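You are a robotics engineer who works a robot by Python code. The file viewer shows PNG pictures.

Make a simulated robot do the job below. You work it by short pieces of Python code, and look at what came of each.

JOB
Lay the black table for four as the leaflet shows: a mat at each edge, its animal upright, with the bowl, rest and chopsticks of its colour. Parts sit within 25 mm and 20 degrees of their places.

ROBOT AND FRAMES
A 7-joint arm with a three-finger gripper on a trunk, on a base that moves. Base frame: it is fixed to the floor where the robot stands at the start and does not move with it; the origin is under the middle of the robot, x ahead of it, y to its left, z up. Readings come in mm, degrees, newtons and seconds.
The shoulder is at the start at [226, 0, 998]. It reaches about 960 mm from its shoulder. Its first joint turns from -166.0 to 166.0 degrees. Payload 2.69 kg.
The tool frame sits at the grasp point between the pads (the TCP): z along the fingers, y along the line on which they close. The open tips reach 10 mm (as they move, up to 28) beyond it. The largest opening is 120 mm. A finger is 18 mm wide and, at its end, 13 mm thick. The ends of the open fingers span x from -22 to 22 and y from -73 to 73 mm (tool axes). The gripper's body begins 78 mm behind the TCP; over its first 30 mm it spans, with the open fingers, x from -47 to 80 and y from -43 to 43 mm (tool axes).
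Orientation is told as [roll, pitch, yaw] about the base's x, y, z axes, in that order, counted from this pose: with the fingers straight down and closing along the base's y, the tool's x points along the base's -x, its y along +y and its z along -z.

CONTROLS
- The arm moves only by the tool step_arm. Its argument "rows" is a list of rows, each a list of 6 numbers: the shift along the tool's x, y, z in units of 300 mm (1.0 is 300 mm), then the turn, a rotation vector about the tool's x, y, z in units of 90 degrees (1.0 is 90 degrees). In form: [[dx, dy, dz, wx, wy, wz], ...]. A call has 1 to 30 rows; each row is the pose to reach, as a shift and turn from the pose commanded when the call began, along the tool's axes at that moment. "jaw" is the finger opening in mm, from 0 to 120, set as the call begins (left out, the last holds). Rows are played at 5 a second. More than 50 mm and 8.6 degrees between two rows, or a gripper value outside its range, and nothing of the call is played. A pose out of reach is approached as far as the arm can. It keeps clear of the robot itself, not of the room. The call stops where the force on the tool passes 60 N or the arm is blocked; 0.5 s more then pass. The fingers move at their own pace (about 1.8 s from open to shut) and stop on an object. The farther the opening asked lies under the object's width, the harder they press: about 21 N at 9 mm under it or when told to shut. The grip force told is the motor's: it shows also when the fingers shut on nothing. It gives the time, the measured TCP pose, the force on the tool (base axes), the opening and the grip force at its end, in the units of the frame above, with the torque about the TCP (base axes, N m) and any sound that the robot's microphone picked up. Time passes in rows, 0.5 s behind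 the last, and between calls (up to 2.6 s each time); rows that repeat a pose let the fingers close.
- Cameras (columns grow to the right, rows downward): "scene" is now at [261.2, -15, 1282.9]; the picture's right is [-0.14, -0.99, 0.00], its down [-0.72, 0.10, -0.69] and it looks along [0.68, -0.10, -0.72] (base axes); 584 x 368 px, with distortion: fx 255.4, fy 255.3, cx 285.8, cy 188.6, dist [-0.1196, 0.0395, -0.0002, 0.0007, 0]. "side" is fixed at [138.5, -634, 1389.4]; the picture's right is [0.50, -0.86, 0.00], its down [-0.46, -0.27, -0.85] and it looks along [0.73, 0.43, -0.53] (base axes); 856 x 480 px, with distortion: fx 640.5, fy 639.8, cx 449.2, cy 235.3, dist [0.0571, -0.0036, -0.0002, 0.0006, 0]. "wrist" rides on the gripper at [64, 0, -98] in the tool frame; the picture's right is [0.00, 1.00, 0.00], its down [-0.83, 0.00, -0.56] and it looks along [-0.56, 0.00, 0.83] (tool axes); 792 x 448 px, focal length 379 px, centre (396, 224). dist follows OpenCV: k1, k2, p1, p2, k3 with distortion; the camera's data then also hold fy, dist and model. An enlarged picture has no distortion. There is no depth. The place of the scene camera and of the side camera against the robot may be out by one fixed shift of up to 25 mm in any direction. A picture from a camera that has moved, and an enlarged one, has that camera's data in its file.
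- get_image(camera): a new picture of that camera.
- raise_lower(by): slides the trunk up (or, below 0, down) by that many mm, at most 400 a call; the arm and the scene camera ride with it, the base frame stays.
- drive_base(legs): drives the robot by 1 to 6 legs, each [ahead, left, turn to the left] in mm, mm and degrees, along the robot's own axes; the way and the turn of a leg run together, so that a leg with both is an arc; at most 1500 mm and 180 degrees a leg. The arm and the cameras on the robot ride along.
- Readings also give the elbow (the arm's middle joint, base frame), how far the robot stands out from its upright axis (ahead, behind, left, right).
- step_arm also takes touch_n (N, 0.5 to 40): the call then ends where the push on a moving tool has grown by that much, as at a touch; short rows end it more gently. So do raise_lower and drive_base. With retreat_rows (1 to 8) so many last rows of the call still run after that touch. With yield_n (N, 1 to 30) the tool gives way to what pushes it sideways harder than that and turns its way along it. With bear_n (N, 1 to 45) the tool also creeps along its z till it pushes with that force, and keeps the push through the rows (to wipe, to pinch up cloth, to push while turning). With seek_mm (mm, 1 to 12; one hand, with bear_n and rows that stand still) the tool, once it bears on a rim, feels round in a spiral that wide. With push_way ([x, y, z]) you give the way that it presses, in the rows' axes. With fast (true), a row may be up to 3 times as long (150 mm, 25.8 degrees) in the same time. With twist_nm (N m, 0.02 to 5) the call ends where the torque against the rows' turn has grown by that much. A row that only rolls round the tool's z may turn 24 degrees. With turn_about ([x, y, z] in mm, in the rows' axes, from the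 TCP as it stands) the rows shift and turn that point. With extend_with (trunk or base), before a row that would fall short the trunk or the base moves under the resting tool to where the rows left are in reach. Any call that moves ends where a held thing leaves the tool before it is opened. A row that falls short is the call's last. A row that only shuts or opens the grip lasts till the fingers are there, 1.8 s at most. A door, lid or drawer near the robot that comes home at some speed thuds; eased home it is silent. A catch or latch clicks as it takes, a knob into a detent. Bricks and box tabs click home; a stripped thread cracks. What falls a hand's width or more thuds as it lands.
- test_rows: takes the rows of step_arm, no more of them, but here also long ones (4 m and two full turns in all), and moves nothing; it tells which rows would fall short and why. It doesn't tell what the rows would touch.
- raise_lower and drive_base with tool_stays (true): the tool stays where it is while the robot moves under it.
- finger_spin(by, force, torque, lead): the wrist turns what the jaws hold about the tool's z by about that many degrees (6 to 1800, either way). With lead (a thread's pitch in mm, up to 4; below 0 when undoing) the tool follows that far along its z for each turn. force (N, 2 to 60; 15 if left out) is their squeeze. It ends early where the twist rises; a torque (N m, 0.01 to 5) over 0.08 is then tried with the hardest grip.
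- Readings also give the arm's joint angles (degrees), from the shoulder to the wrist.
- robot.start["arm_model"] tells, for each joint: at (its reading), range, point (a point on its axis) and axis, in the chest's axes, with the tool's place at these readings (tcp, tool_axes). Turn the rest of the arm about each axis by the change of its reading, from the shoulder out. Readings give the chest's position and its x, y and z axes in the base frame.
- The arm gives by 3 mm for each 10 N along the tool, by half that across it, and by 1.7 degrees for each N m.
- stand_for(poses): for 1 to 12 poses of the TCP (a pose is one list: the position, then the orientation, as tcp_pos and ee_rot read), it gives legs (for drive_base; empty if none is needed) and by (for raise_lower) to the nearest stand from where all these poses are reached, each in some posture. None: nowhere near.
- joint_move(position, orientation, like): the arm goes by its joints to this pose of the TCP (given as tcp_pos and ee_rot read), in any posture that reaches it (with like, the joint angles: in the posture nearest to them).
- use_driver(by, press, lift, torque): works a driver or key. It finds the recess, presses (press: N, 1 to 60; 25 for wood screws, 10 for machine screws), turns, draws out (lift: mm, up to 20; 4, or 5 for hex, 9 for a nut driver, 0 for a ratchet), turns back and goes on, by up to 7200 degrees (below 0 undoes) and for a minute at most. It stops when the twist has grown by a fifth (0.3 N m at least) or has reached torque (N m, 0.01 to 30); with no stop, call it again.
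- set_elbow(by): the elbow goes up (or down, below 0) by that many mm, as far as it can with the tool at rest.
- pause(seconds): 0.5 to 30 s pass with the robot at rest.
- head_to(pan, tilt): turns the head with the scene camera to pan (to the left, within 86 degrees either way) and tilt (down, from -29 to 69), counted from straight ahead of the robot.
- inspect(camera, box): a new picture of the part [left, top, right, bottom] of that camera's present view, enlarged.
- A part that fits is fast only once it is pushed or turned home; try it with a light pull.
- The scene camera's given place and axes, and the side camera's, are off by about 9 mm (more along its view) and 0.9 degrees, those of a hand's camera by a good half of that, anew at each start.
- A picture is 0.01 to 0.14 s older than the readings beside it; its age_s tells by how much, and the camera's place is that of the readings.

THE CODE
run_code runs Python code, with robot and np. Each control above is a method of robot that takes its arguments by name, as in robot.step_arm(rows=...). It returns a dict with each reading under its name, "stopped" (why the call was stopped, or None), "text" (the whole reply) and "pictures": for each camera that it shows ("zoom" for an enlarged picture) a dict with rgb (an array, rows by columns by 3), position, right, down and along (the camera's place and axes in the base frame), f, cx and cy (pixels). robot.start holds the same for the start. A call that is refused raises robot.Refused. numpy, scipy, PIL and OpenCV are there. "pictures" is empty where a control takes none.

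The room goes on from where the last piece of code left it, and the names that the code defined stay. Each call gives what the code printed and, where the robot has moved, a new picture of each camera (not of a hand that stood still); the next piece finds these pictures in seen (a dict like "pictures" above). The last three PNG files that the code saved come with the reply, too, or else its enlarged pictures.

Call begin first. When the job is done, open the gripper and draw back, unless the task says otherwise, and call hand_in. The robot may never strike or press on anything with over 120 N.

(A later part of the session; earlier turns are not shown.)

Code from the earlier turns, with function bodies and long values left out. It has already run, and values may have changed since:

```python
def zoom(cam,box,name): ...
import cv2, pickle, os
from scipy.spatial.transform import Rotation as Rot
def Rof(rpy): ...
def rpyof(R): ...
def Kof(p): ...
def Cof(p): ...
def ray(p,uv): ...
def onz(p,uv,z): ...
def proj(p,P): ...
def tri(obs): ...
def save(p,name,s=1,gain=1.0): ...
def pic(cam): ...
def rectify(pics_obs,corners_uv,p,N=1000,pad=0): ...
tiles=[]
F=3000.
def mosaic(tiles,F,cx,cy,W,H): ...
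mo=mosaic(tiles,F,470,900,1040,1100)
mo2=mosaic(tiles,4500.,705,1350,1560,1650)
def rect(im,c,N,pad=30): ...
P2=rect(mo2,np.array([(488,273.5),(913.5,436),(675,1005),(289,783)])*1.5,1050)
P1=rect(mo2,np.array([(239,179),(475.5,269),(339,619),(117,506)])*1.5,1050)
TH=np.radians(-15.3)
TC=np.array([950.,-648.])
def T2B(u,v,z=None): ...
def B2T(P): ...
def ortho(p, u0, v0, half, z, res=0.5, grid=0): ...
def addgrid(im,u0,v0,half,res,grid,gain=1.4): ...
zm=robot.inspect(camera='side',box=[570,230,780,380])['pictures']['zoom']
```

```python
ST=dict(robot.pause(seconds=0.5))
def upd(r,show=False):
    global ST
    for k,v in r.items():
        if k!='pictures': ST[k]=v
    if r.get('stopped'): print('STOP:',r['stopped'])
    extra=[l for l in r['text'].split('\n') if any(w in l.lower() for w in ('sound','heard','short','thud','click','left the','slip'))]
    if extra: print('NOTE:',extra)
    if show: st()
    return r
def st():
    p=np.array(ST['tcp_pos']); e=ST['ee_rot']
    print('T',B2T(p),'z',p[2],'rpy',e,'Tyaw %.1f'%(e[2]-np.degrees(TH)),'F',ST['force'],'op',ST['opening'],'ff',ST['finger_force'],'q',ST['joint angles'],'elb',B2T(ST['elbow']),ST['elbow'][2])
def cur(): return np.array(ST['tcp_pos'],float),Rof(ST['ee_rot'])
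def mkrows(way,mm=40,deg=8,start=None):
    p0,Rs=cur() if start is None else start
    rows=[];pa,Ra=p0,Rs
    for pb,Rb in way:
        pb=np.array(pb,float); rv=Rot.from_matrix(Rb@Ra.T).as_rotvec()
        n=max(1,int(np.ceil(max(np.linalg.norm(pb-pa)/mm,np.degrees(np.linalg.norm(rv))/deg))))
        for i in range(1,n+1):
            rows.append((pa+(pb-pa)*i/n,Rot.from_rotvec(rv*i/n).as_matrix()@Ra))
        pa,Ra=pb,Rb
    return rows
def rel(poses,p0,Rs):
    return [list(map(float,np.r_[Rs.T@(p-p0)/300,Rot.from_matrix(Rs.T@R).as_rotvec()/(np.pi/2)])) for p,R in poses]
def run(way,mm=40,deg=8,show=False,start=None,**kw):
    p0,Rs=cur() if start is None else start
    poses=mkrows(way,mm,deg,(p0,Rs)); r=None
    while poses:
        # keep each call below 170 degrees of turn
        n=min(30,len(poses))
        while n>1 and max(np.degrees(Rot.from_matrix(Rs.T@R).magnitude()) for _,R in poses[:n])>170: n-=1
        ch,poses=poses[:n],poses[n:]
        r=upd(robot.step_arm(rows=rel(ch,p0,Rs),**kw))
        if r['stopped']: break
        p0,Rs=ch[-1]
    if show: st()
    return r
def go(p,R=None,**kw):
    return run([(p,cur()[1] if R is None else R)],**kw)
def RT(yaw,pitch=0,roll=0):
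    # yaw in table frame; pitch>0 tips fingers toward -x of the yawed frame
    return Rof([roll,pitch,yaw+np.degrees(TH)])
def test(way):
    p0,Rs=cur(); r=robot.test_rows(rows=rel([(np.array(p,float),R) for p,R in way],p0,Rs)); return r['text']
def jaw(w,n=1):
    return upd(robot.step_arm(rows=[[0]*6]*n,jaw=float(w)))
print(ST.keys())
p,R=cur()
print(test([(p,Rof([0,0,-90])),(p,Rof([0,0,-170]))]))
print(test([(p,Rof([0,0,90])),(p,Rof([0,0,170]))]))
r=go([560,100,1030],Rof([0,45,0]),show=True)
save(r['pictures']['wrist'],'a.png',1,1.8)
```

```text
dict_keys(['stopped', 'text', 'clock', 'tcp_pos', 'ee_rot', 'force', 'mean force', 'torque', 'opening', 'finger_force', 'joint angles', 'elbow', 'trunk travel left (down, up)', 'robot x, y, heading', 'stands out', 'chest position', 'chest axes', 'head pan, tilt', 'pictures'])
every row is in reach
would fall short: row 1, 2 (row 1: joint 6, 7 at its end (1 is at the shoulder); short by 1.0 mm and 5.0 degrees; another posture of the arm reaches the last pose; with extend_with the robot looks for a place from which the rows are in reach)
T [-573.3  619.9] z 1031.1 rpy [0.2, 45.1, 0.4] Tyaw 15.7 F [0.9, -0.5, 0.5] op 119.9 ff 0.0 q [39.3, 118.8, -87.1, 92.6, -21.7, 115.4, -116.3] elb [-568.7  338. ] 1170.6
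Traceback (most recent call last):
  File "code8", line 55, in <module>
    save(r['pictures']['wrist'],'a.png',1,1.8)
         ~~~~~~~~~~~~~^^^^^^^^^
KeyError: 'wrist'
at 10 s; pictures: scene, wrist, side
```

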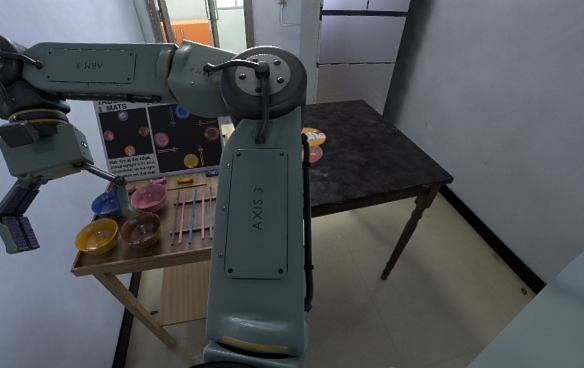

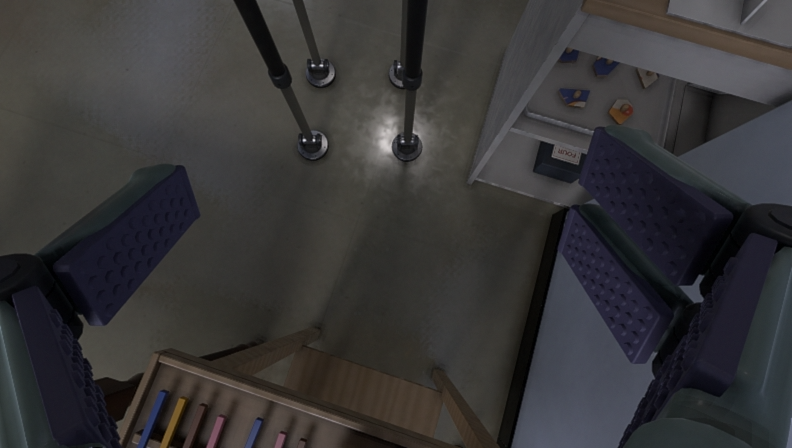

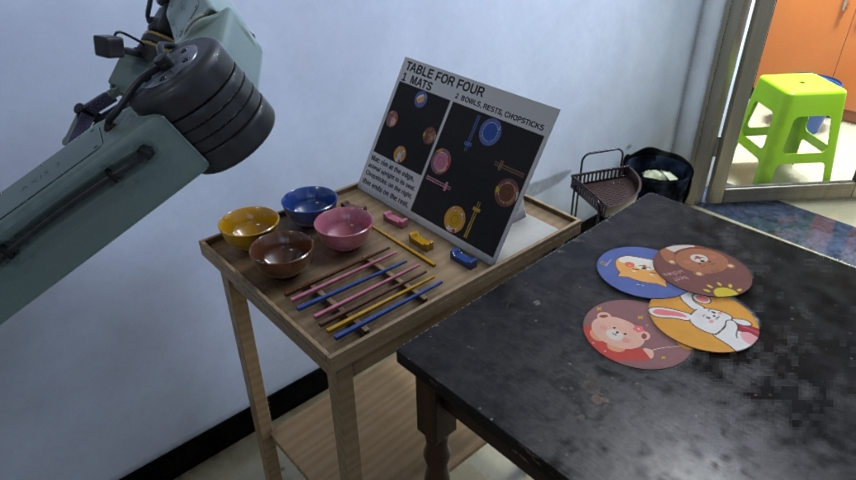

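```python
go([560,60,1060],Rof([0,0,0]),show=True)
def base_T():
    x,y,h=ST['robot x, y, heading']; return B2T([x,y]),h-np.degrees(TH)
def drive_to(u,v,hd=0,**kw):
    x,y,h=ST['robot x, y, heading']; tgt=T2B(u,v); H=hd+np.degrees(TH)
    legs=[]
    if abs(H-h)>0.7: legs.append([0,0,float(H-h)]); h=H
    d=tgt-np.array([x,y]); c,s=np.cos(np.radians(h)),np.sin(np.radians(h))
    if np.linalg.norm(d)>4: legs.append([float(c*d[0]+s*d[1]),float(-s*d[0]+c*d[1]),0])
    if legs: r=upd(robot.drive_base(legs=legs,**kw))
    print('base',base_T(),ST['stands out'])
drive_to(-720,100,0)
upd(robot.head_to(pan=0,tilt=45),True)
```

```text
T [-563.4  579.3] z 1060.2 rpy [-0.2, -0.2, -0.2] Tyaw 15.1 F [0.5, 0.3, 0.0] op 119.9 ff 0.1 q [58.5, 116.9, -56.3, 114.5, -50.6, 105.4, -110.0] elb [-622.9  241.4] 1179.6
base (array([-718.6,  101.3]), np.float64(1.1000000000000032)) [607.0, 306.0, 306.0, 315.0]
T [-158.5  170.9] z 1060.0 rpy [-0.2, 0.0, -14.3] Tyaw 1.0 F [0.4, 0.3, 0.7] op 119.9 ff 0.1 q [58.4, 116.8, -56.4, 114.3, -50.5, 105.5, -110.2] elb [-297.5 -144. ] 1178.8
at 17 s; pictures: scene, wrist, side
```

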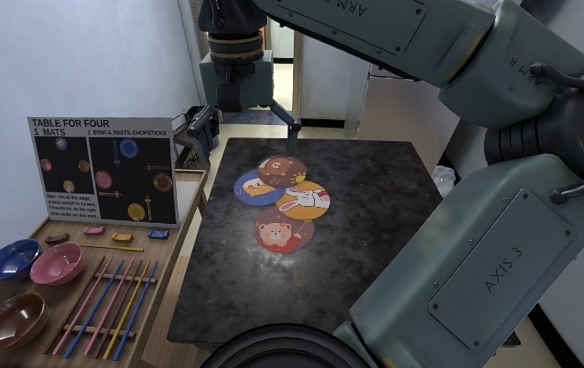

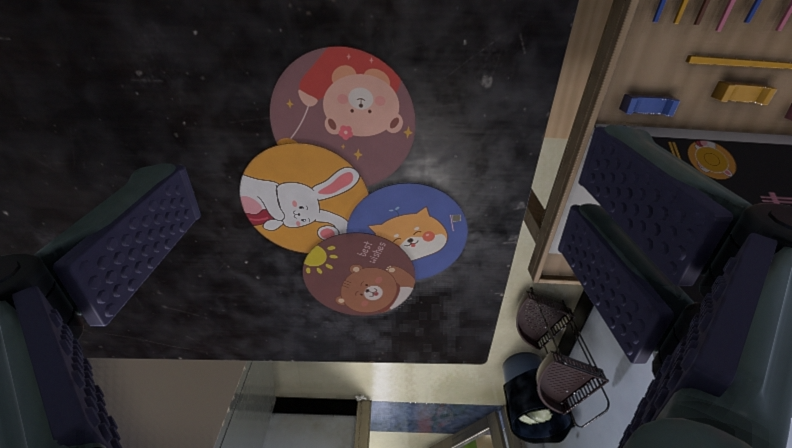

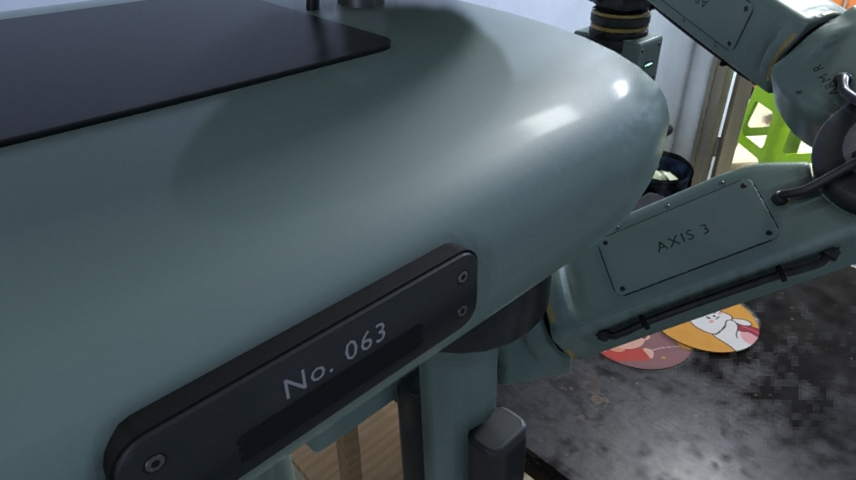

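```python
VW=[]
def view(u,v,z,yaw,pitch=0,keep=True):
    r=go(T2B(u,v,z),RT(yaw,pitch),mm=45,deg=8.3)
    upd(robot.pause(seconds=0.5))
    p=pic('wrist'); p['tcp']=cur()
    if keep: VW.append(p)
    st(); return p
view(-160,130,1000,0)
view(-60,130,930,0,10)
view(-60,220,950,-45)
view(50,250,950,-90)
view(30,150,930,-90,15)
view(60,150,950,-135,10)
view(60,120,950,-180,20)
def sheet(ims,name,cols=2,s=1.0,gain=1.4):
    ims=[i['rgb'] if isinstance(i,dict) else i for i in ims]
    while len(ims)%cols: ims.append(np.zeros_like(ims[0]))
    im=np.vstack([np.hstack(ims[i:i+cols]) for i in range(0,len(ims),cols)])
    if s!=1: im=cv2.resize(im,None,fx=s,fy=s,interpolation=cv2.INTER_AREA if s<1 else cv2.INTER_CUBIC)
    save(im,name,1,gain)
sheet(VW,'a.png',2,0.75)
```

```text
T [-162.7  129.3] z 1001.2 rpy [0.1, 0.0, -15.3] Tyaw 0.0 F [0.9, 0.7, -0.1] op 119.9 ff 0.1 q [64.9, 109.1, -59.1, 122.8, -56.3, 103.1, -111.7] elb [-316.1 -180. ] 1136.6
T [-56.7 128.5] z 931.6 rpy [0.0, 10.0, -15.5] Tyaw -0.2 F [-0.1, 0.2, -0.2] op 119.9 ff 0.0 q [52.1, 104.5, -77.0, 103.0, -64.2, 104.6, -123.1] elb [-245.8 -140.4] 1096.2
T [-61.4 221.3] z 948.4 rpy [-0.1, 0.0, -60.4] Tyaw -45.1 F [-0.9, 0.7, -0.4] op 119.9 ff 0.1 q [44.8, 113.0, -78.3, 107.7, -64.5, 93.5, -67.8] elb [-232.4  -98. ] 1147.8
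T [ 47.5 251. ] z 947.7 rpy [0.1, 0.1, -105.3] Tyaw -90.0 F [-0.8, 0.7, -0.3] op 119.9 ff 0.1 q [30.2, 113.0, -87.9, 82.7, -67.6, 94.6, -35.0] elb [-183.3  -27.7] 1135.9
T [ 31.9 149.1] z 929.8 rpy [0.1, 14.9, -105.2] Tyaw -89.9 F [0.2, 0.4, 0.3] op 119.9 ff 0.1 q [51.3, 104.6, -80.2, 93.0, -64.4, 87.9, -44.3] elb [-238.9 -137.5] 1094.6
T [ 61.9 150.3] z 952.5 rpy [-0.1, 9.8, -150.3] Tyaw -135.0 F [0.8, 0.2, 0.8] op 119.9 ff 0.0 q [47.8, 110.1, -82.1, 90.7, -69.7, 87.2, 1.7] elb [-236.4 -118.2] 1125.0
T [ 59.4 119.9] z 948.7 rpy [-0.1, 20.0, 164.7] Tyaw 180.0 F [-0.4, 0.1, 0.1] op 119.9 ff 0.0 q [54.8, 109.7, -79.6, 103.7, -84.1, 82.6, 53.0] elb [-261.7 -143.9] 1125.8
at 30 s; pictures: scene, wrist, side, a.png
```

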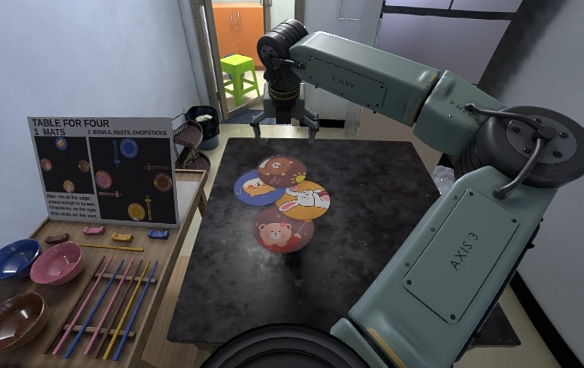

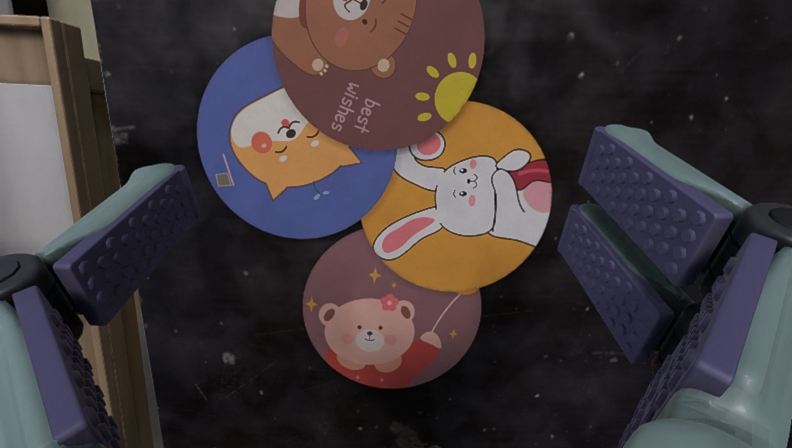

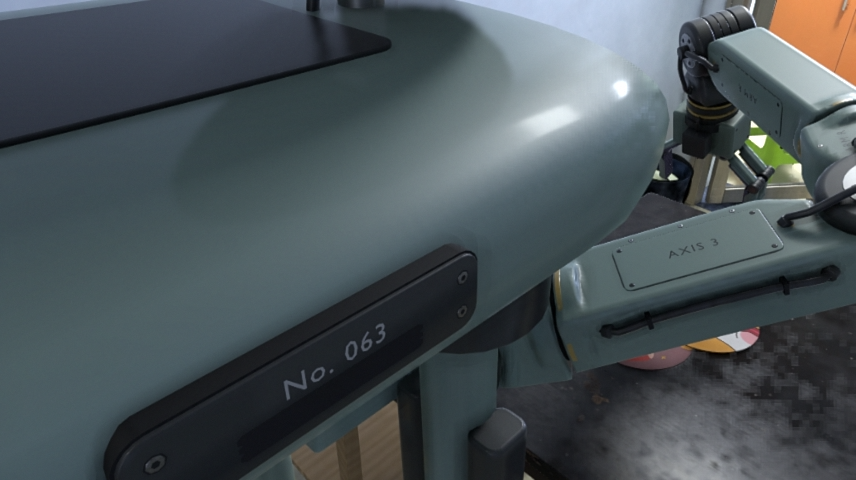

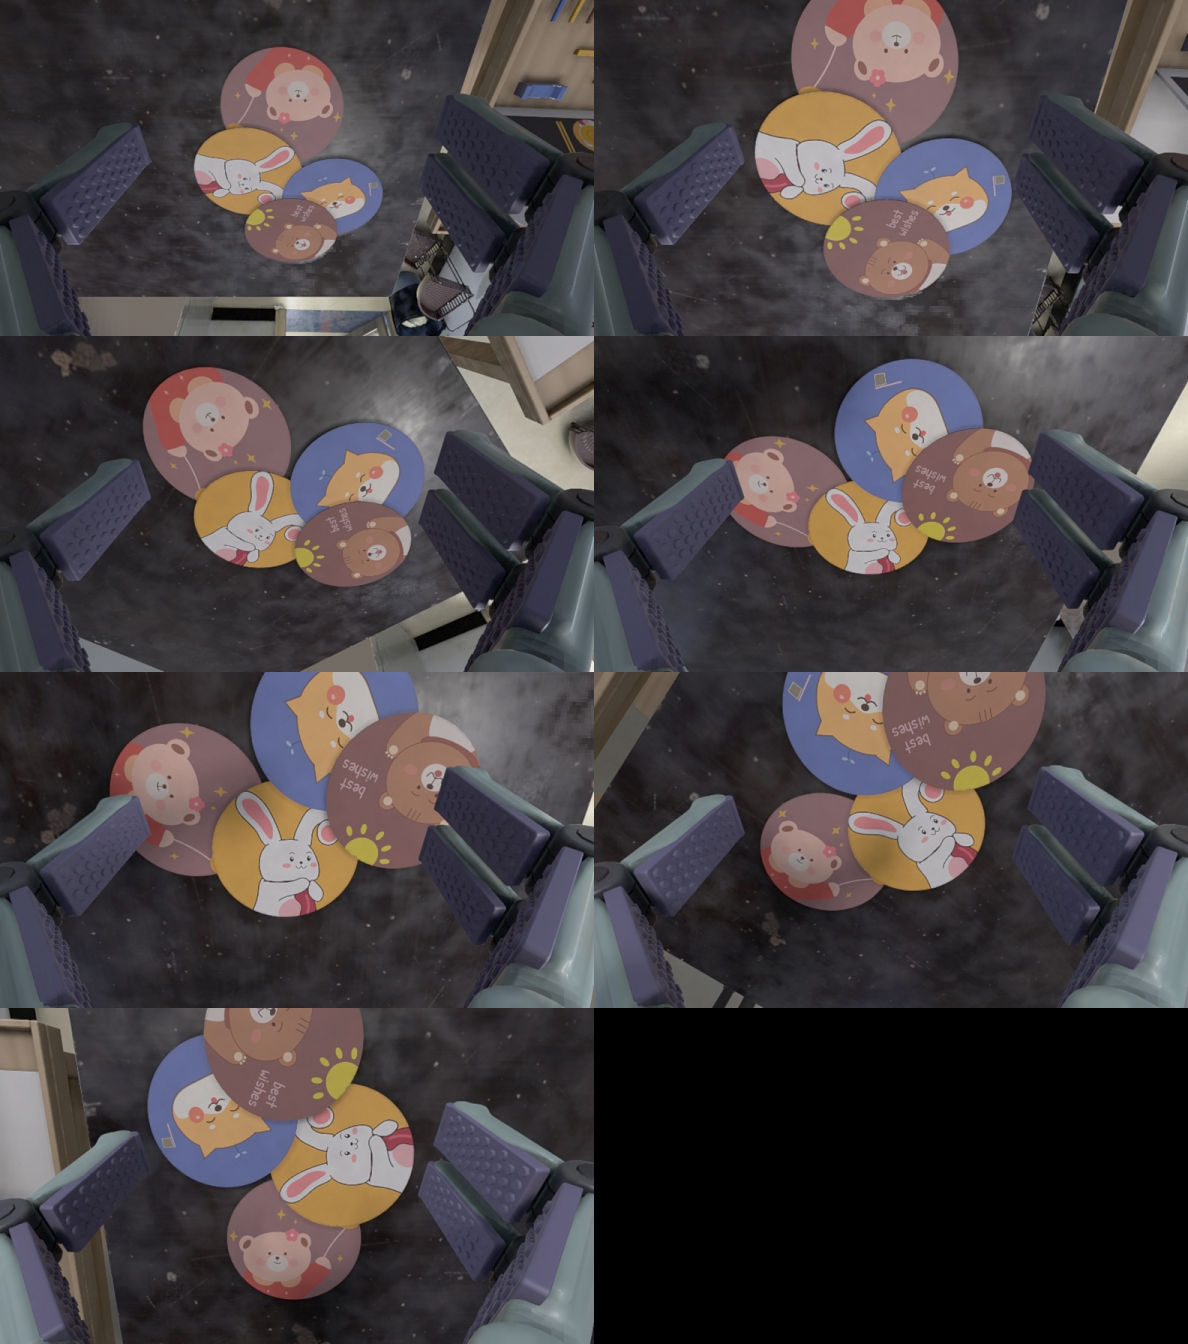

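```python
from scipy.optimize import least_squares
from scipy.sparse import lil_matrix
FM=np.full((448,792),255,np.uint8)
cv2.fillPoly(FM,[np.array([(0,245),(130,160),(190,158),(208,215),(110,330),(130,448),(0,448)]),np.array([(792,190),(640,118),(590,120),(550,250),(630,370),(610,448),(792,448)])],0)
sift=cv2.SIFT_create(contrastThreshold=0.02)
def feats(p,u0,v0,half,z,res=0.6):
    im=ortho(p,u0,v0,half,z,res); q=dict(p); q['rgb']=FM; m=ortho(q,u0,v0,half,z,res)
    m=cv2.erode((m>250).astype(np.uint8)*255,np.ones((9,9)))
    g=cv2.cvtColor((255*(im/255.)**0.7).astype(np.uint8),cv2.COLOR_RGB2GRAY)
    k,d=sift.detectAndCompute(g,m); n=im.shape[0]
    xy=np.array([a.pt for a in k])-0.25; U=u0-(xy[:,1]-n/2)*res; V=v0-(xy[:,0]-n/2)*res
    P=np.array([T2B(a,b,z) for a,b in zip(U,V)])
    return P,proj(p,P),d
FE=[feats(p,30,80,260,753) for p in VW]
def tracks(FE,tol=20):
    par={}
    def f(a):
        while par.setdefault(a,a)!=a: a=par[a]
        return a
    bf=cv2.BFMatcher()
    for i in range(len(FE)):
        for j in range(i):
            for m,n in bf.knnMatch(FE[i][2],FE[j][2],k=2):
                if m.distance<0.7*n.distance and np.linalg.norm(FE[i][0][m.queryIdx]-FE[j][0][m.trainIdx])<tol:
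                    par[f((i,m.queryIdx))]=f((j,m.trainIdx))
    G={}
    for a in list(par): G.setdefault(f(a),[]).append(a)
    return [g for g in G.values() if len(g)>=3 and len(set(a[0] for a in g))==len(g)]
TR=tracks(FE); print(len(TR))
obs=np.array([(k,i,*FE[i][1][j]) for k,g in enumerate(TR) for i,j in g])
X0=np.array([FE[g[0][0]][0][g[0][1]] for g in TR])
nv=len(VW); Cs=np.array([Cof(p) for p in VW]); Ps=np.array([p['position'] for p in VW])
ki=obs[:,0].astype(int); vi=obs[:,1].astype(int)
def resid(x):
    dr=Rot.from_rotvec(x[:3]/1000).as_matrix(); dt=x[3:6]; fs=1+x[6]/1000
    e=x[7:7+6*nv].reshape(nv,6); X=x[7+6*nv:].reshape(-1,3)
    C=dr@Cs@Rot.from_rotvec(e[:,:3]/1000).as_matrix(); P=Ps+np.einsum('nij,i->nj',Cs,dt)+e[:,3:]
    c=np.einsum('nij,nj->ni',C[vi],X[ki]-P[vi])
    uv=c[:,:2]/c[:,2:]*378.8*fs+[396,224]
    return np.r_[((uv-obs[:,2:])/0.4).ravel(),(e/[2,2,2,1.2,1.2,1.2]).ravel(),x[:3]/10,x[3:6]/5,x[6]/5]
x0=np.r_[np.zeros(7+6*nv),X0.ravel()]
J=lil_matrix((len(resid(x0)),len(x0)),dtype=int)
for n,(k,i) in enumerate(zip(ki,vi)):
    J[2*n:2*n+2,:7]=1;J[2*n:2*n+2,7+6*i:13+6*i]=1;J[2*n:2*n+2,7+6*nv+3*k:10+6*nv+3*k]=1
J[2*len(obs):,:7+6*nv]=1
s=least_squares(resid,x0,loss='soft_l1',max_nfev=40,x_scale='jac') if len(x0)<900 else least_squares(resid,x0,jac_sparsity=J,loss='soft_l1',max_nfev=200,x_scale='jac')
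x=s.x; print(x[:7]); print(x[7:7+6*nv].reshape(nv,6)); print(np.median(np.abs(resid(x)[:2*len(obs)]))*0.4)
X=x[7+6*nv:].reshape(-1,3); XT=B2T(X)
cen={'brown':(155,143),'blue':(84,207),'yellow':(35,79),'pink':(-66,130)}
used=np.zeros(len(X),bool)
for k,c in cen.items():
    d=np.linalg.norm(XT-c,axis=1); m=(d<70)&~used; used|=d<88; print(k,m.sum(),np.percentile(X[m,2],[10,50,90]))
print('table',(~used).sum(),np.percentile(X[~used,2],[10,50,90]))
```

```text
555
[ 0.6 -6.   5.6  3.   3.8  4.1  4.7]
[[ 0.  -0.   1.6  0.3  0.7  0. ]
 [ 0.1 -0.9 -1.5 -0.1  0.5 -0.2]
 [-0.3  0.  -0.4 -0.5  0.1 -0.2]
 [ 0.9  0.2  1.2 -0.9 -0.2  0.2]
 [-0.2  0.8 -0.7  0.3 -1.2 -1. ]
 [-0.3 -0.1 -1.1  0.4  0.1  0.3]
 [-0.5 -0.6  0.7 -0.3 -0.   0.7]]
0.07715895633549508
brown 142 [748.5 750.8 751.8]
blue 55 [748.9 749.5 750.5]
yellow 131 [747.9 748.7 750. ]
pink 82 [747.2 747.4 747.6]
table 63 [745.1 745.5 746.4]
at 30 s; pictures: none, as the robot has not moved
```

```python
HE=x[:7].copy()
def fix(p):
    q=dict(p); C=Cof(p); C2=Rot.from_rotvec(HE[:3]/1000).as_matrix()@C
    q['position']=np.array(p['position'])+C.T@HE[3:6]; q['right'],q['down'],q['along']=C2; q['f']=p['f']*(1+HE[6]/1000); return q
def wpic():
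    p=fix(pic('wrist')); p['tcp']=cur(); return p
def wzoom(box):
    return fix(robot.inspect(camera='wrist',box=[int(b) for b in box])['pictures']['zoom'])
def view(u,v,z,yaw,pitch=0,quiet=False):
    r=go(T2B(u,v,z),RT(yaw,pitch),mm=45,deg=8.3)
    upd(robot.pause(seconds=0.5))
    if not quiet: st()
    return wpic()
TZ=745.5
EV=[]
EV.append(view(-130,220,1000,-180,15))
EV.append(view(-130,-200,1000,-180,15))
EV.append(view(-100,-200,1000,-90,15))
EV.append(view(70,-180,1000,-45,5))
EV.append(view(100,0,1000,0,5))
EV.append(view(100,220,1050,0,10))
sheet(EV,'a.png',2,0.75)
```

```text
T [-130.5  222.3] z 1002.0 rpy [0.0, 14.8, 164.9] Tyaw 180.2 F [-0.3, -0.1, -0.3] op 119.9 ff 0.1 q [51.5, 113.0, -60.7, 124.8, -69.0, 96.5, 81.2] elb [-261.  -122.4] 1155.8
T [-135.1 -200.3] z 996.5 rpy [0.1, 15.3, 164.6] Tyaw 179.9 F [-0.3, -0.2, 0.1] op 119.9 ff 0.1 q [100.8, 98.7, -61.4, 108.1, -75.5, 98.9, 13.6] elb [-520.8 -248.9] 1069.0
T [ -93.8 -202. ] z 1000.2 rpy [0.0, 15.1, -105.4] Tyaw -90.1 F [-0.2, -0.4, 0.2] op 119.9 ff 0.0 q [87.8, 107.5, -74.7, 82.3, -58.1, 106.2, -85.0] elb [-437.  -229.3] 1113.7
T [  66.5 -178.6] z 1000.6 rpy [0.0, 4.9, -60.1] Tyaw -44.8 F [0.4, 0.9, -0.2] op 119.9 ff 0.0 q [54.2, 109.0, -83.0, 48.0, -76.4, 111.3, -136.3] elb [-258.9 -143.5] 1118.2
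T [100.1   0.9] z 1000.2 rpy [-0.2, 5.3, -15.4] Tyaw -0.1 F [-0.3, -0.4, 0.5] op 119.9 ff 0.2 q [41.0, 109.1, -81.1, 56.7, -76.4, 112.6, -159.1] elb [-210.   -85.2] 1120.0
T [101.4 217.1] z 1054.1 rpy [0.5, 10.0, -15.5] Tyaw -0.2 F [0.4, 0.3, 0.4] op 119.9 ff 0.1 q [12.0, 118.7, -99.1, 38.0, -59.2, 115.4, -149.1] elb [-172.9   80.9] 1166.1
at 44 s; pictures: scene, wrist, side, a.png
```

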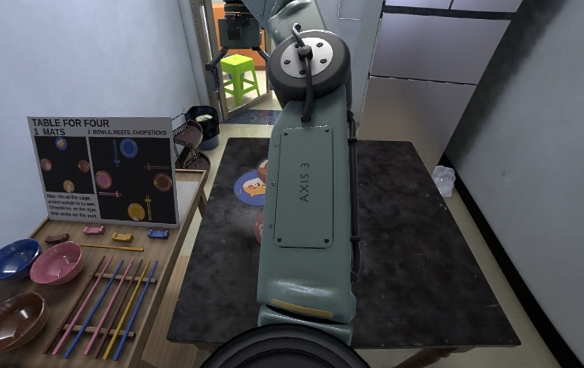

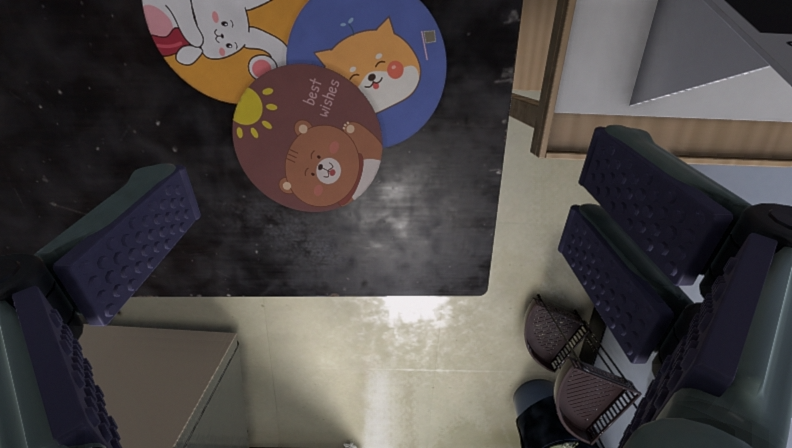

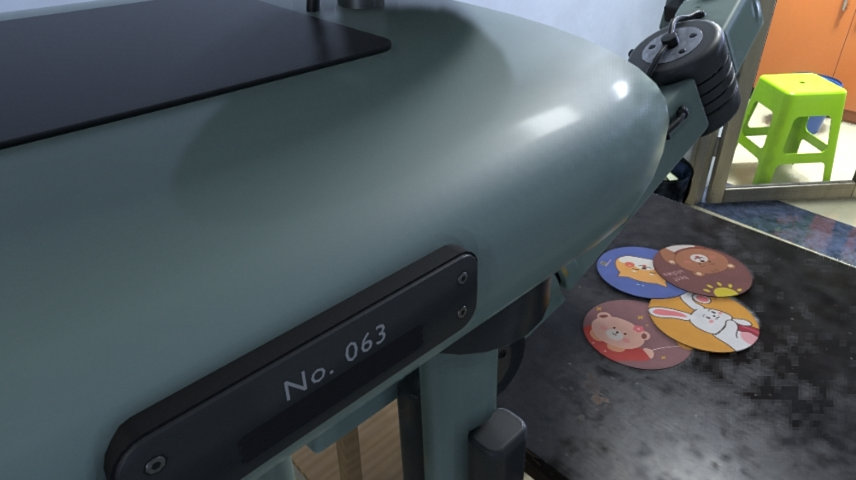

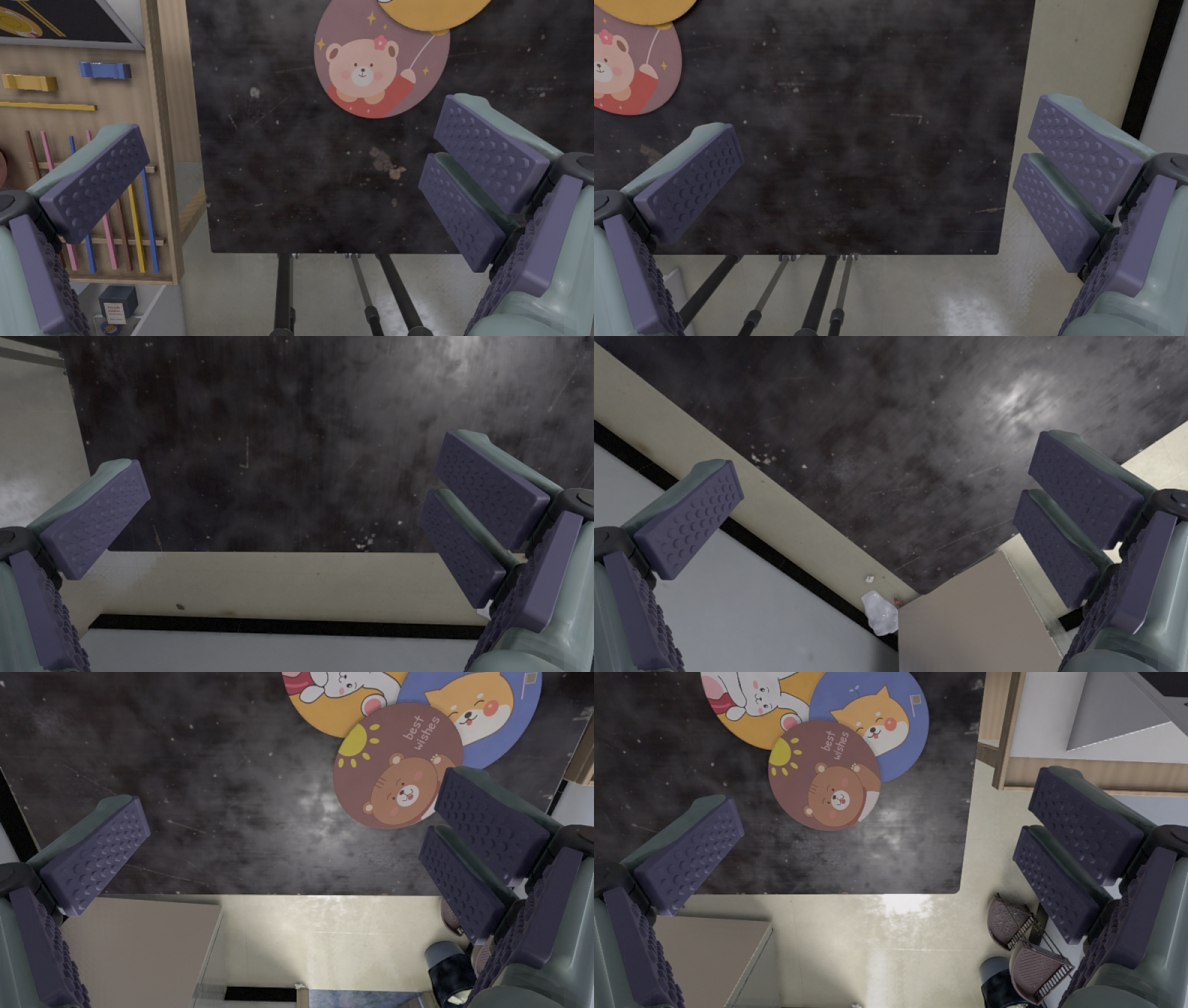

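```python
def composite(ps,u0,v0,half,z,res,grid=50,masks=None):
    out=None
    for p in ps:
        im=ortho(p,u0,v0,half,z,res).astype(float); q=dict(p)
        base=FM.copy() if p['rgb'].shape[:2]==FM.shape and abs(p['f']-380)<5 else np.full(p['rgb'].shape[:2],255,np.uint8)
        base[:2]=0;base[-2:]=0;base[:,:2]=0;base[:,-2:]=0
        q['rgb']=base; m=ortho(q,u0,v0,half,z,res)>250
        n=im.shape[0]; a=(np.arange(n)-n/2)*res; V,U=np.meshgrid(v0-a,u0-a); c=B2T(p['position'])
        w=m/((U-c[0])**2+(V-c[1])**2+(p['position'][2]-z)**2)
        if out is None: out=im*m[...,None]; W=w
        else:
            k=w>W; out[k]=im[k]; W=np.maximum(W,w)
    out=out.astype(np.uint8)
    return addgrid(out,u0,v0,half,res,grid) if grid else out
save(composite(EV+[fix(VW[0]),fix(VW[2])],0,0,420,TZ,0.7),'a.png')
def edge(p,axis,sgn,rng,z=None):
    z=TZ if z is None else z
    out=[]
    g=cv2.cvtColor(p['rgb'],cv2.COLOR_RGB2GRAY).astype(np.float32)
    for t in rng:
        s=np.arange(325,380,0.25)*sgn
        P=np.array([T2B(a,t,z) if axis=='u' else T2B(t,a,z) for a in s]); uv=proj(p,P).astype(np.float32)
        if uv.min()<2 or uv[:,0].max()>789 or uv[:,1].max()>445: continue
        if FM[uv[:,1].astype(int),uv[:,0].astype(int)].min()==0: continue
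        val=cv2.remap(g,uv[:,0][None],uv[:,1][None],cv2.INTER_LINEAR)[0]
        d=np.convolve(np.gradient(val),np.ones(5)/5,'same'); out.append((t,s[np.argmax(d)]))
    return np.array(out)
for i,p in enumerate(EV):
    for ax,sg in (('u',1),('u',-1),('v',1),('v',-1)):
        e=edge(p,ax,sg,np.arange(-320,321,40))
        if len(e): print(i,ax,sg,[(int(a),float(b)) for a,b in e])
```

```text
0 u -1 [(0, -358.0), (40, -358.25), (80, -357.25), (120, -366.0), (160, -358.0), (200, -358.5), (240, -348.25), (280, -359.0), (320, -359.5)]
0 v 1 [(-320, 343.75), (-280, 338.5), (-240, 343.5), (-200, 343.75), (-160, 343.75), (-120, 344.25), (-80, 344.25), (-40, 344.25)]
1 u -1 [(-320, -357.75), (-280, -357.75), (-240, -357.75), (-200, -357.75), (-160, -357.75), (-120, -356.5), (-80, -358.0), (-40, -358.0), (0, -358.0), (40, -358.25), (80, -358.25)]
1 v -1 [(-320, -365.0), (-280, -365.25), (-120, -365.0), (-80, -365.0), (-40, -365.0)]
2 u -1 [(-200, -357.75), (-160, -358.25), (-120, -357.75)]
2 v -1 [(-280, -365.5), (-240, -365.0), (-200, -365.0), (-160, -364.75), (-120, -364.5), (-80, -365.0), (-40, -365.0), (0, -364.75), (40, -364.5)]
3 u 1 [(-320, 344.75), (-280, 347.25), (-240, 350.25), (-200, 344.75), (40, 344.25)]
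3 v -1 [(-120, -365.75), (-80, -365.75), (-40, -365.5), (0, -365.25), (40, -365.5), (80, -365.25), (120, -365.25), (160, -365.0), (200, -364.75), (240, -364.75), (280, -364.5), (320, -364.5)]
4 u 1 [(-240, 359.75), (-200, 364.0), (-160, 366.75), (-120, 347.75), (-80, 347.5), (-40, 347.25), (0, 348.0), (40, 347.5), (80, 347.25), (120, 347.0), (160, 348.0), (200, 347.5)]
4 v 1 [(160, 341.5)]
4 v -1 [(200, -366.0)]
5 u 1 [(-40, 346.0), (0, 346.0), (40, 346.25), (80, 346.25), (120, 346.25), (160, 346.25), (200, 346.5), (240, 345.0), (280, 345.0), (320, 345.25)]
5 v 1 [(40, 344.5), (80, 344.75), (120, 345.0), (160, 344.5), (200, 344.75), (240, 345.0), (280, 345.5), (320, 345.0)]
at 44 s; pictures: a.png
```

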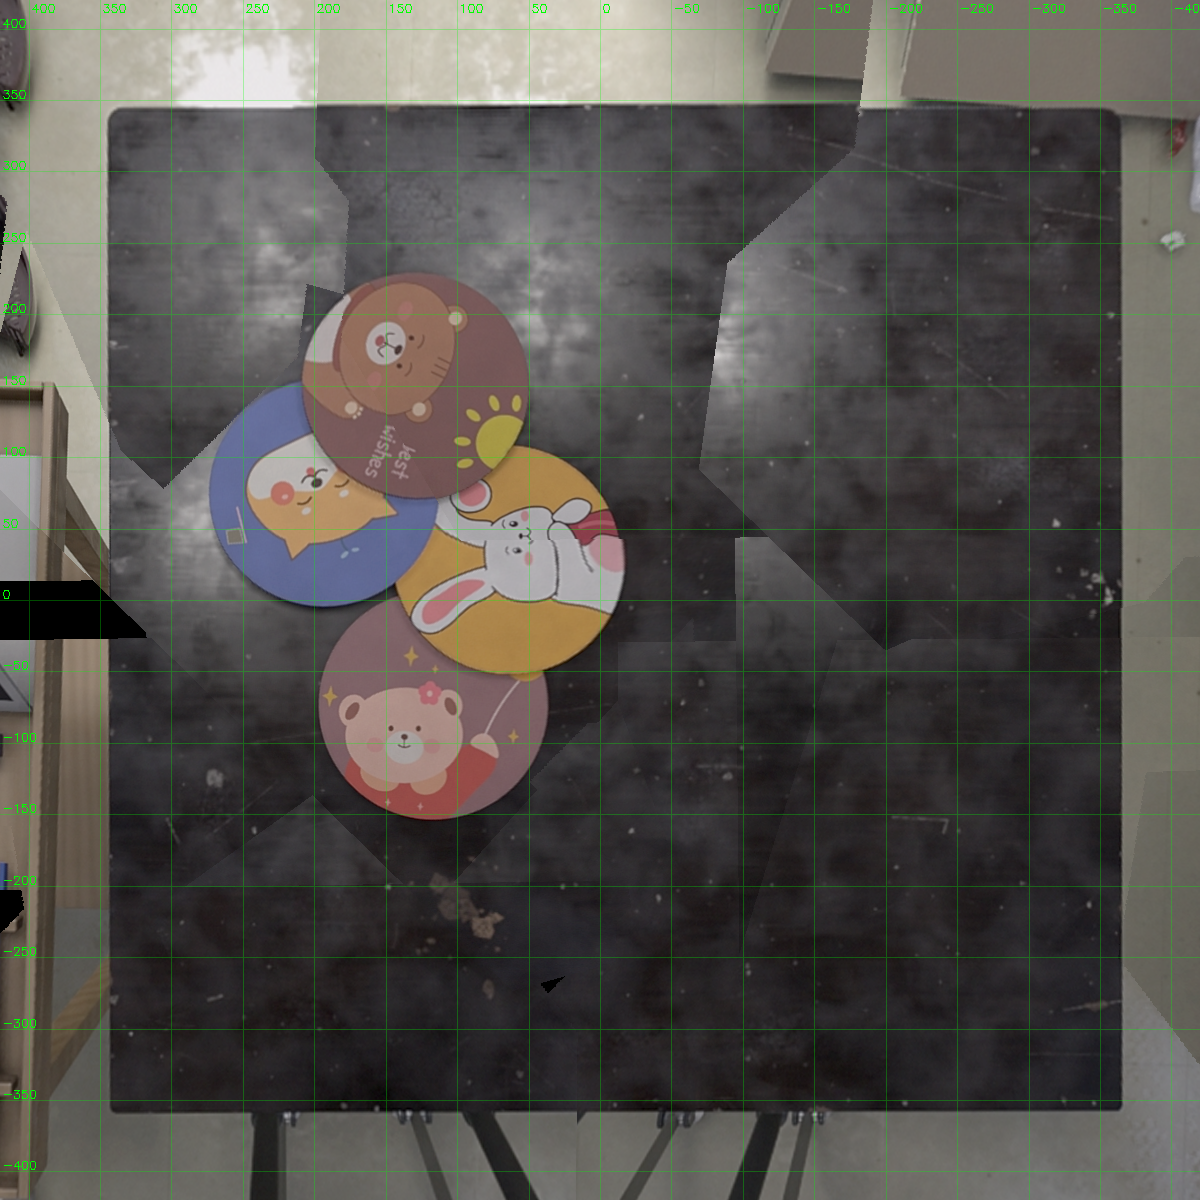

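```python
TC=T2B(-5.7,-10.3).copy(); TH=TH+np.radians(0.08)
HU,HV=352.3,354.7
LC={'yellow':(551,956.5),'pink':(151,555),'blue':(553,155),'brown':(953,556)}
LR=118.8
# leaflet templates at 0.5 mm/px, radius 80 mm
TPL={}
for k,(cx,cy) in LC.items():
    s=160/LR; A=np.array([[s,0,180-s*cx],[0,s,180-s*cy]])
    TPL[k]=cv2.warpAffine(P1,A,(360,360),flags=cv2.INTER_CUBIC)
def prep(im):
    lab=cv2.cvtColor((255*(im/255.)**0.7).astype(np.uint8),cv2.COLOR_RGB2LAB).astype(np.float32)
    lab[...,1:]*=1.5
    return cv2.GaussianBlur(lab,(0,0),1.5)-cv2.GaussianBlur(lab,(0,0),8)
def findmat(p,k,guess,z=None,search=40,angs=None,excl=()):
    z=TZ+2 if z is None else z
    half=90+search; im=ortho(p,guess[0],guess[1],half,z,0.5); n=im.shape[0]
    q=dict(p); q['rgb']=FM if (p['rgb'].shape[:2]==FM.shape and abs(p['f']-380)<5) else np.full(p['rgb'].shape[:2],255,np.uint8)
    m=cv2.erode((ortho(q,guess[0],guess[1],half,z,0.5)>250).astype(np.uint8),np.ones((15,15)))
    for c in excl: cv2.circle(m,(int(n/2+(guess[1]-c[1])*2),int(n/2+(guess[0]-c[0])*2)),168,0,-1)
    I=prep(im)*m[...,None]; T=prep(TPL[k]); cm=np.zeros((360,360),np.float32); cv2.circle(cm,(180,180),162,1,-1); T=T*cm[...,None]
    def sc(a):
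        W=cv2.warpAffine(T,cv2.getRotationMatrix2D((180,180),float(a),1),(360,360))
        r=cv2.matchTemplate(I,W,cv2.TM_CCORR); _,mx,_,loc=cv2.minMaxLoc(r)
        e=np.sqrt(((I[loc[1]:loc[1]+360,loc[0]:loc[0]+360]*cm[...,None])**2).sum()*(W**2).sum())
        return mx,a,loc,mx/e
    b=max((sc(a) for a in (np.arange(-180,180,4) if angs is None else angs)),key=lambda t:t[0])
    b=max((sc(a) for a in b[1]+np.arange(-3,3.1,0.5)),key=lambda t:t[0])
    c=np.array([guess[0]-(b[2][1]+180-n/2)*0.5,guess[1]-(b[2][0]+180-n/2)*0.5])
    return c,float(b[1]),round(float(b[3]),2)
MAT={}
for vw in (VW[0],VW[2]):
    p=fix(vw); ex=[]
    for k,g,z in (('brown',(155,140),751),('blue',(80,203),749.5),('yellow',(34,73),749),('pink',(-68,127),747.5)):
        c,a,q=findmat(p,k,g,z,20,excl=ex); ex.append(c); MAT[k]=(c,a); print(k,c,'turned CCW from leaflet',a,q)
```

```text
brown [151.5 140. ] turned CCW from leaflet 142.5 0.73
blue [ 78.5 204. ] turned CCW from leaflet -9.5 0.63
yellow [32.5 76.5] turned CCW from leaflet 90.5 0.82
pink [-68.5 128.5] turned CCW from leaflet -94.5 0.82
brown [152.  140.5] turned CCW from leaflet 143.0 0.76
blue [ 79.5 204. ] turned CCW from leaflet -9.5 0.61
yellow [33.  76.5] turned CCW from leaflet 90.5 0.82
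pink [-68.5 128.5] turned CCW from leaflet -95.0 0.82
at 44 s; pictures: none, as the robot has not moved
```

```python
view(100,150,950,-90,10,True)
p=view(75,130,850,-90,20)
CZ={}
for k,pt in (('brown',(130,165)),('blue',(75,190)),('yellow',(35,70))):
    uv=proj(p,T2B(*pt,749)); print(k,uv)
save(p,'a.png',1.5,1.3)
```

```text
T [ 75.6 127.8] z 852.0 rpy [0.1, 20.1, -105.2] Tyaw -90.0 F [0.0, 0.9, -0.4] op 119.9 ff 0.1 q [52.4, 101.2, -90.9, 87.5, -62.3, 77.9, -55.8] elb [-238.  -138.5] 1068.8
brown [491.5 102.4]
blue [389.3  50.6]
yellow [320.2 268.1]
at 49 s; pictures: scene, wrist, side, a.png
```

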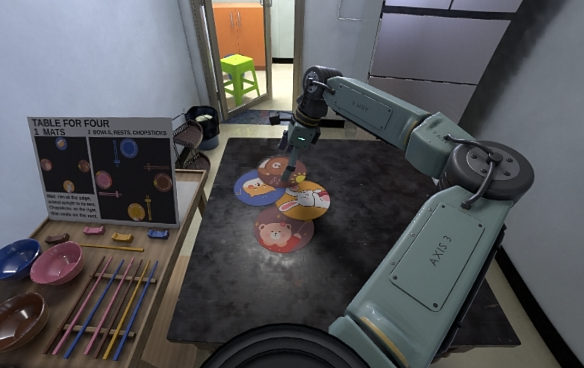

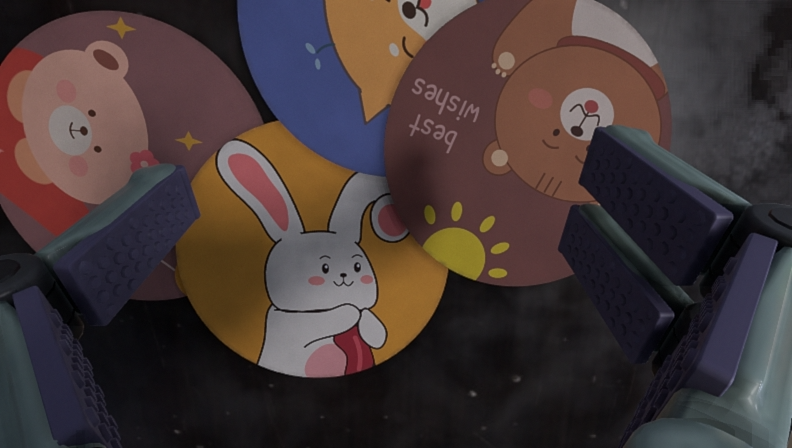

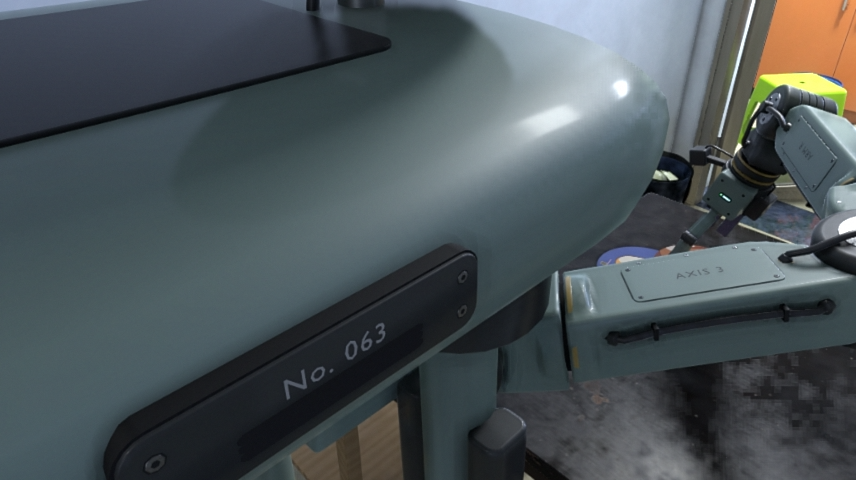

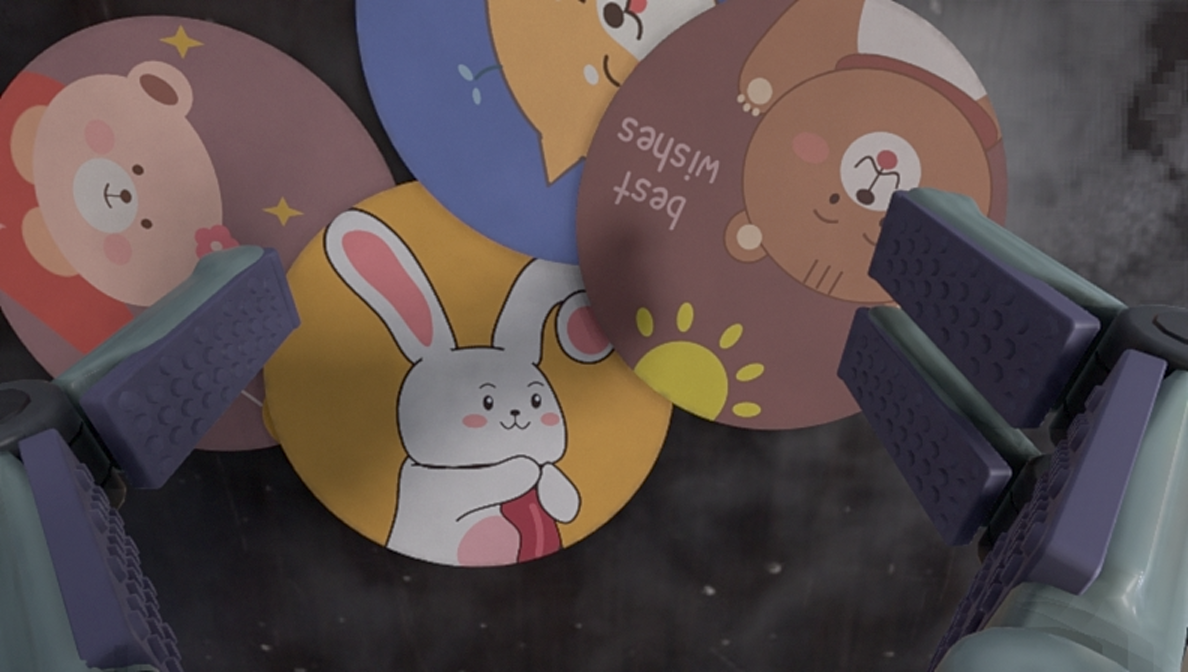

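```python
ZZ={}
for k,b in (('brown',[400,75,520,143]),('blue',[295,20,415,88]),('yellow',[270,230,390,298]),('pink',[30,90,150,158])):
    ZZ[k]=wzoom(b)
sheet(list(ZZ.values()),'a.png',2,1.0,1.5)
print(ZZ['pink']['f'],ZZ['pink']['rgb'].shape)
```

```text
2507.680603541391 (448, 792, 3)
at 49 s; pictures: a.png
```

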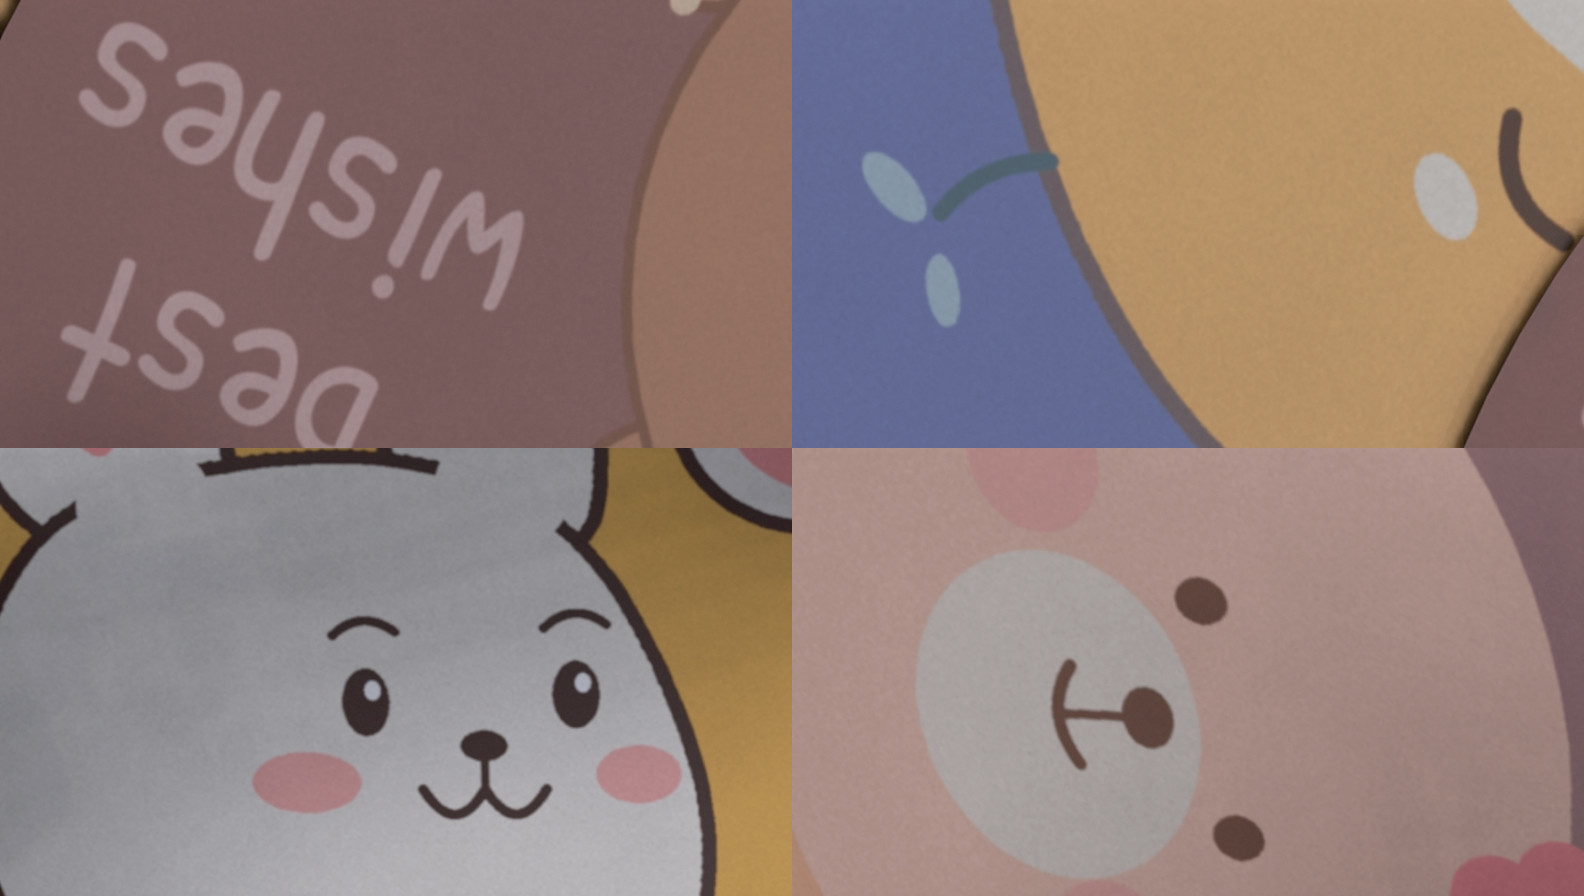

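```python
def goc(p,R,tol=1.2,**kw):
    r=go(p,R,**kw)
    if r['stopped']: return r
    for _ in range(2):
        if np.linalg.norm(cur()[0]-p)>tol or np.degrees(Rot.from_matrix(cur()[1]@R.T).magnitude())>0.5: r=go(p,R)
    return r
def dmove(d,mm=10,**kw):
    p,R=cur(); return go(p+np.array(d,float),R,mm=mm,**kw)
def touch(depth,n=2.0,mm=2.5,**kw):
    p,R=cur(); r=go(p-[0,0,depth],R,mm=mm,touch_n=n,**kw); return r
go(T2B(-50,-100,860),RT(-90))
for w in (80,30,10):
    jaw(w); goc(T2B(-50,-100,TZ+38),RT(-90))
    r=touch(35,2.0,mm=1.5); upd(robot.pause(seconds=0.5)); print(w,ST['opening'],ST['tcp_pos'][2]-TZ,ST['mean force'],ST['torque'])
    dmove([0,0,20])
print(r['text'])
```

```text
STOP: stopped in row 12: the force on the tool changed by as much as was asked; the commanded pose now lies on the row's line, as far along as the tool got
80 80.0 25.799999999999955 [-0.06, 0.22, 0.22] [-0.03, -0.02, 0.0]
STOP: stopped in row 8: the force on the tool changed by as much as was asked; the commanded pose now lies on the row's line, as far along as the tool got
30 29.8 28.700000000000045 [0.04, -0.09, 0.05] [0.01, 0.0, 0.02]
STOP: stopped in row 11: the force on the tool changed by as much as was asked; the commanded pose now lies on the row's line, as far along as the tool got
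10 9.3 27.100000000000023 [-0.22, 0.43, 0.07] [-0.01, -0.03, 0.0]
clock: 70.2
tcp_pos: [867.7, -740.8, 772.6]
ee_rot: [-0.2, 0.0, -105.3]
force: [-0.8, -1.0, 1.4]
torque: [-0.01, -0.02, 0.01]
opening: 9.3
finger_force: 0.0
joint angles: [79.9, 103.6, -98.9, 106.5, -79.2, 78.0, -64.5]
elbow: [512.1, -765.8, 1076.5]
joints allow a turn about the tool's z of: [170.0, -100.0]
trunk travel left (down, up): [-576.0, 37.0]
robot x, y, heading: [283.3, -360.3, -14.2]
stands out: [706.0, 306.0, 306.0, 411.0]
chest position: [407.0, -392.0, 999.3]
chest axes: [[0.9695, -0.2451, 0.0001], [0.2451, 0.9695, 0.0], [-0.0001, 0.0001, 1.0]]
head pan, tilt: [0.1, 44.9]
stopped in row 11: the force on the tool changed by as much as was asked; the commanded pose now lies on the row's line, as far along as the tool got
at 72 s; pictures: scene, wrist, side
```

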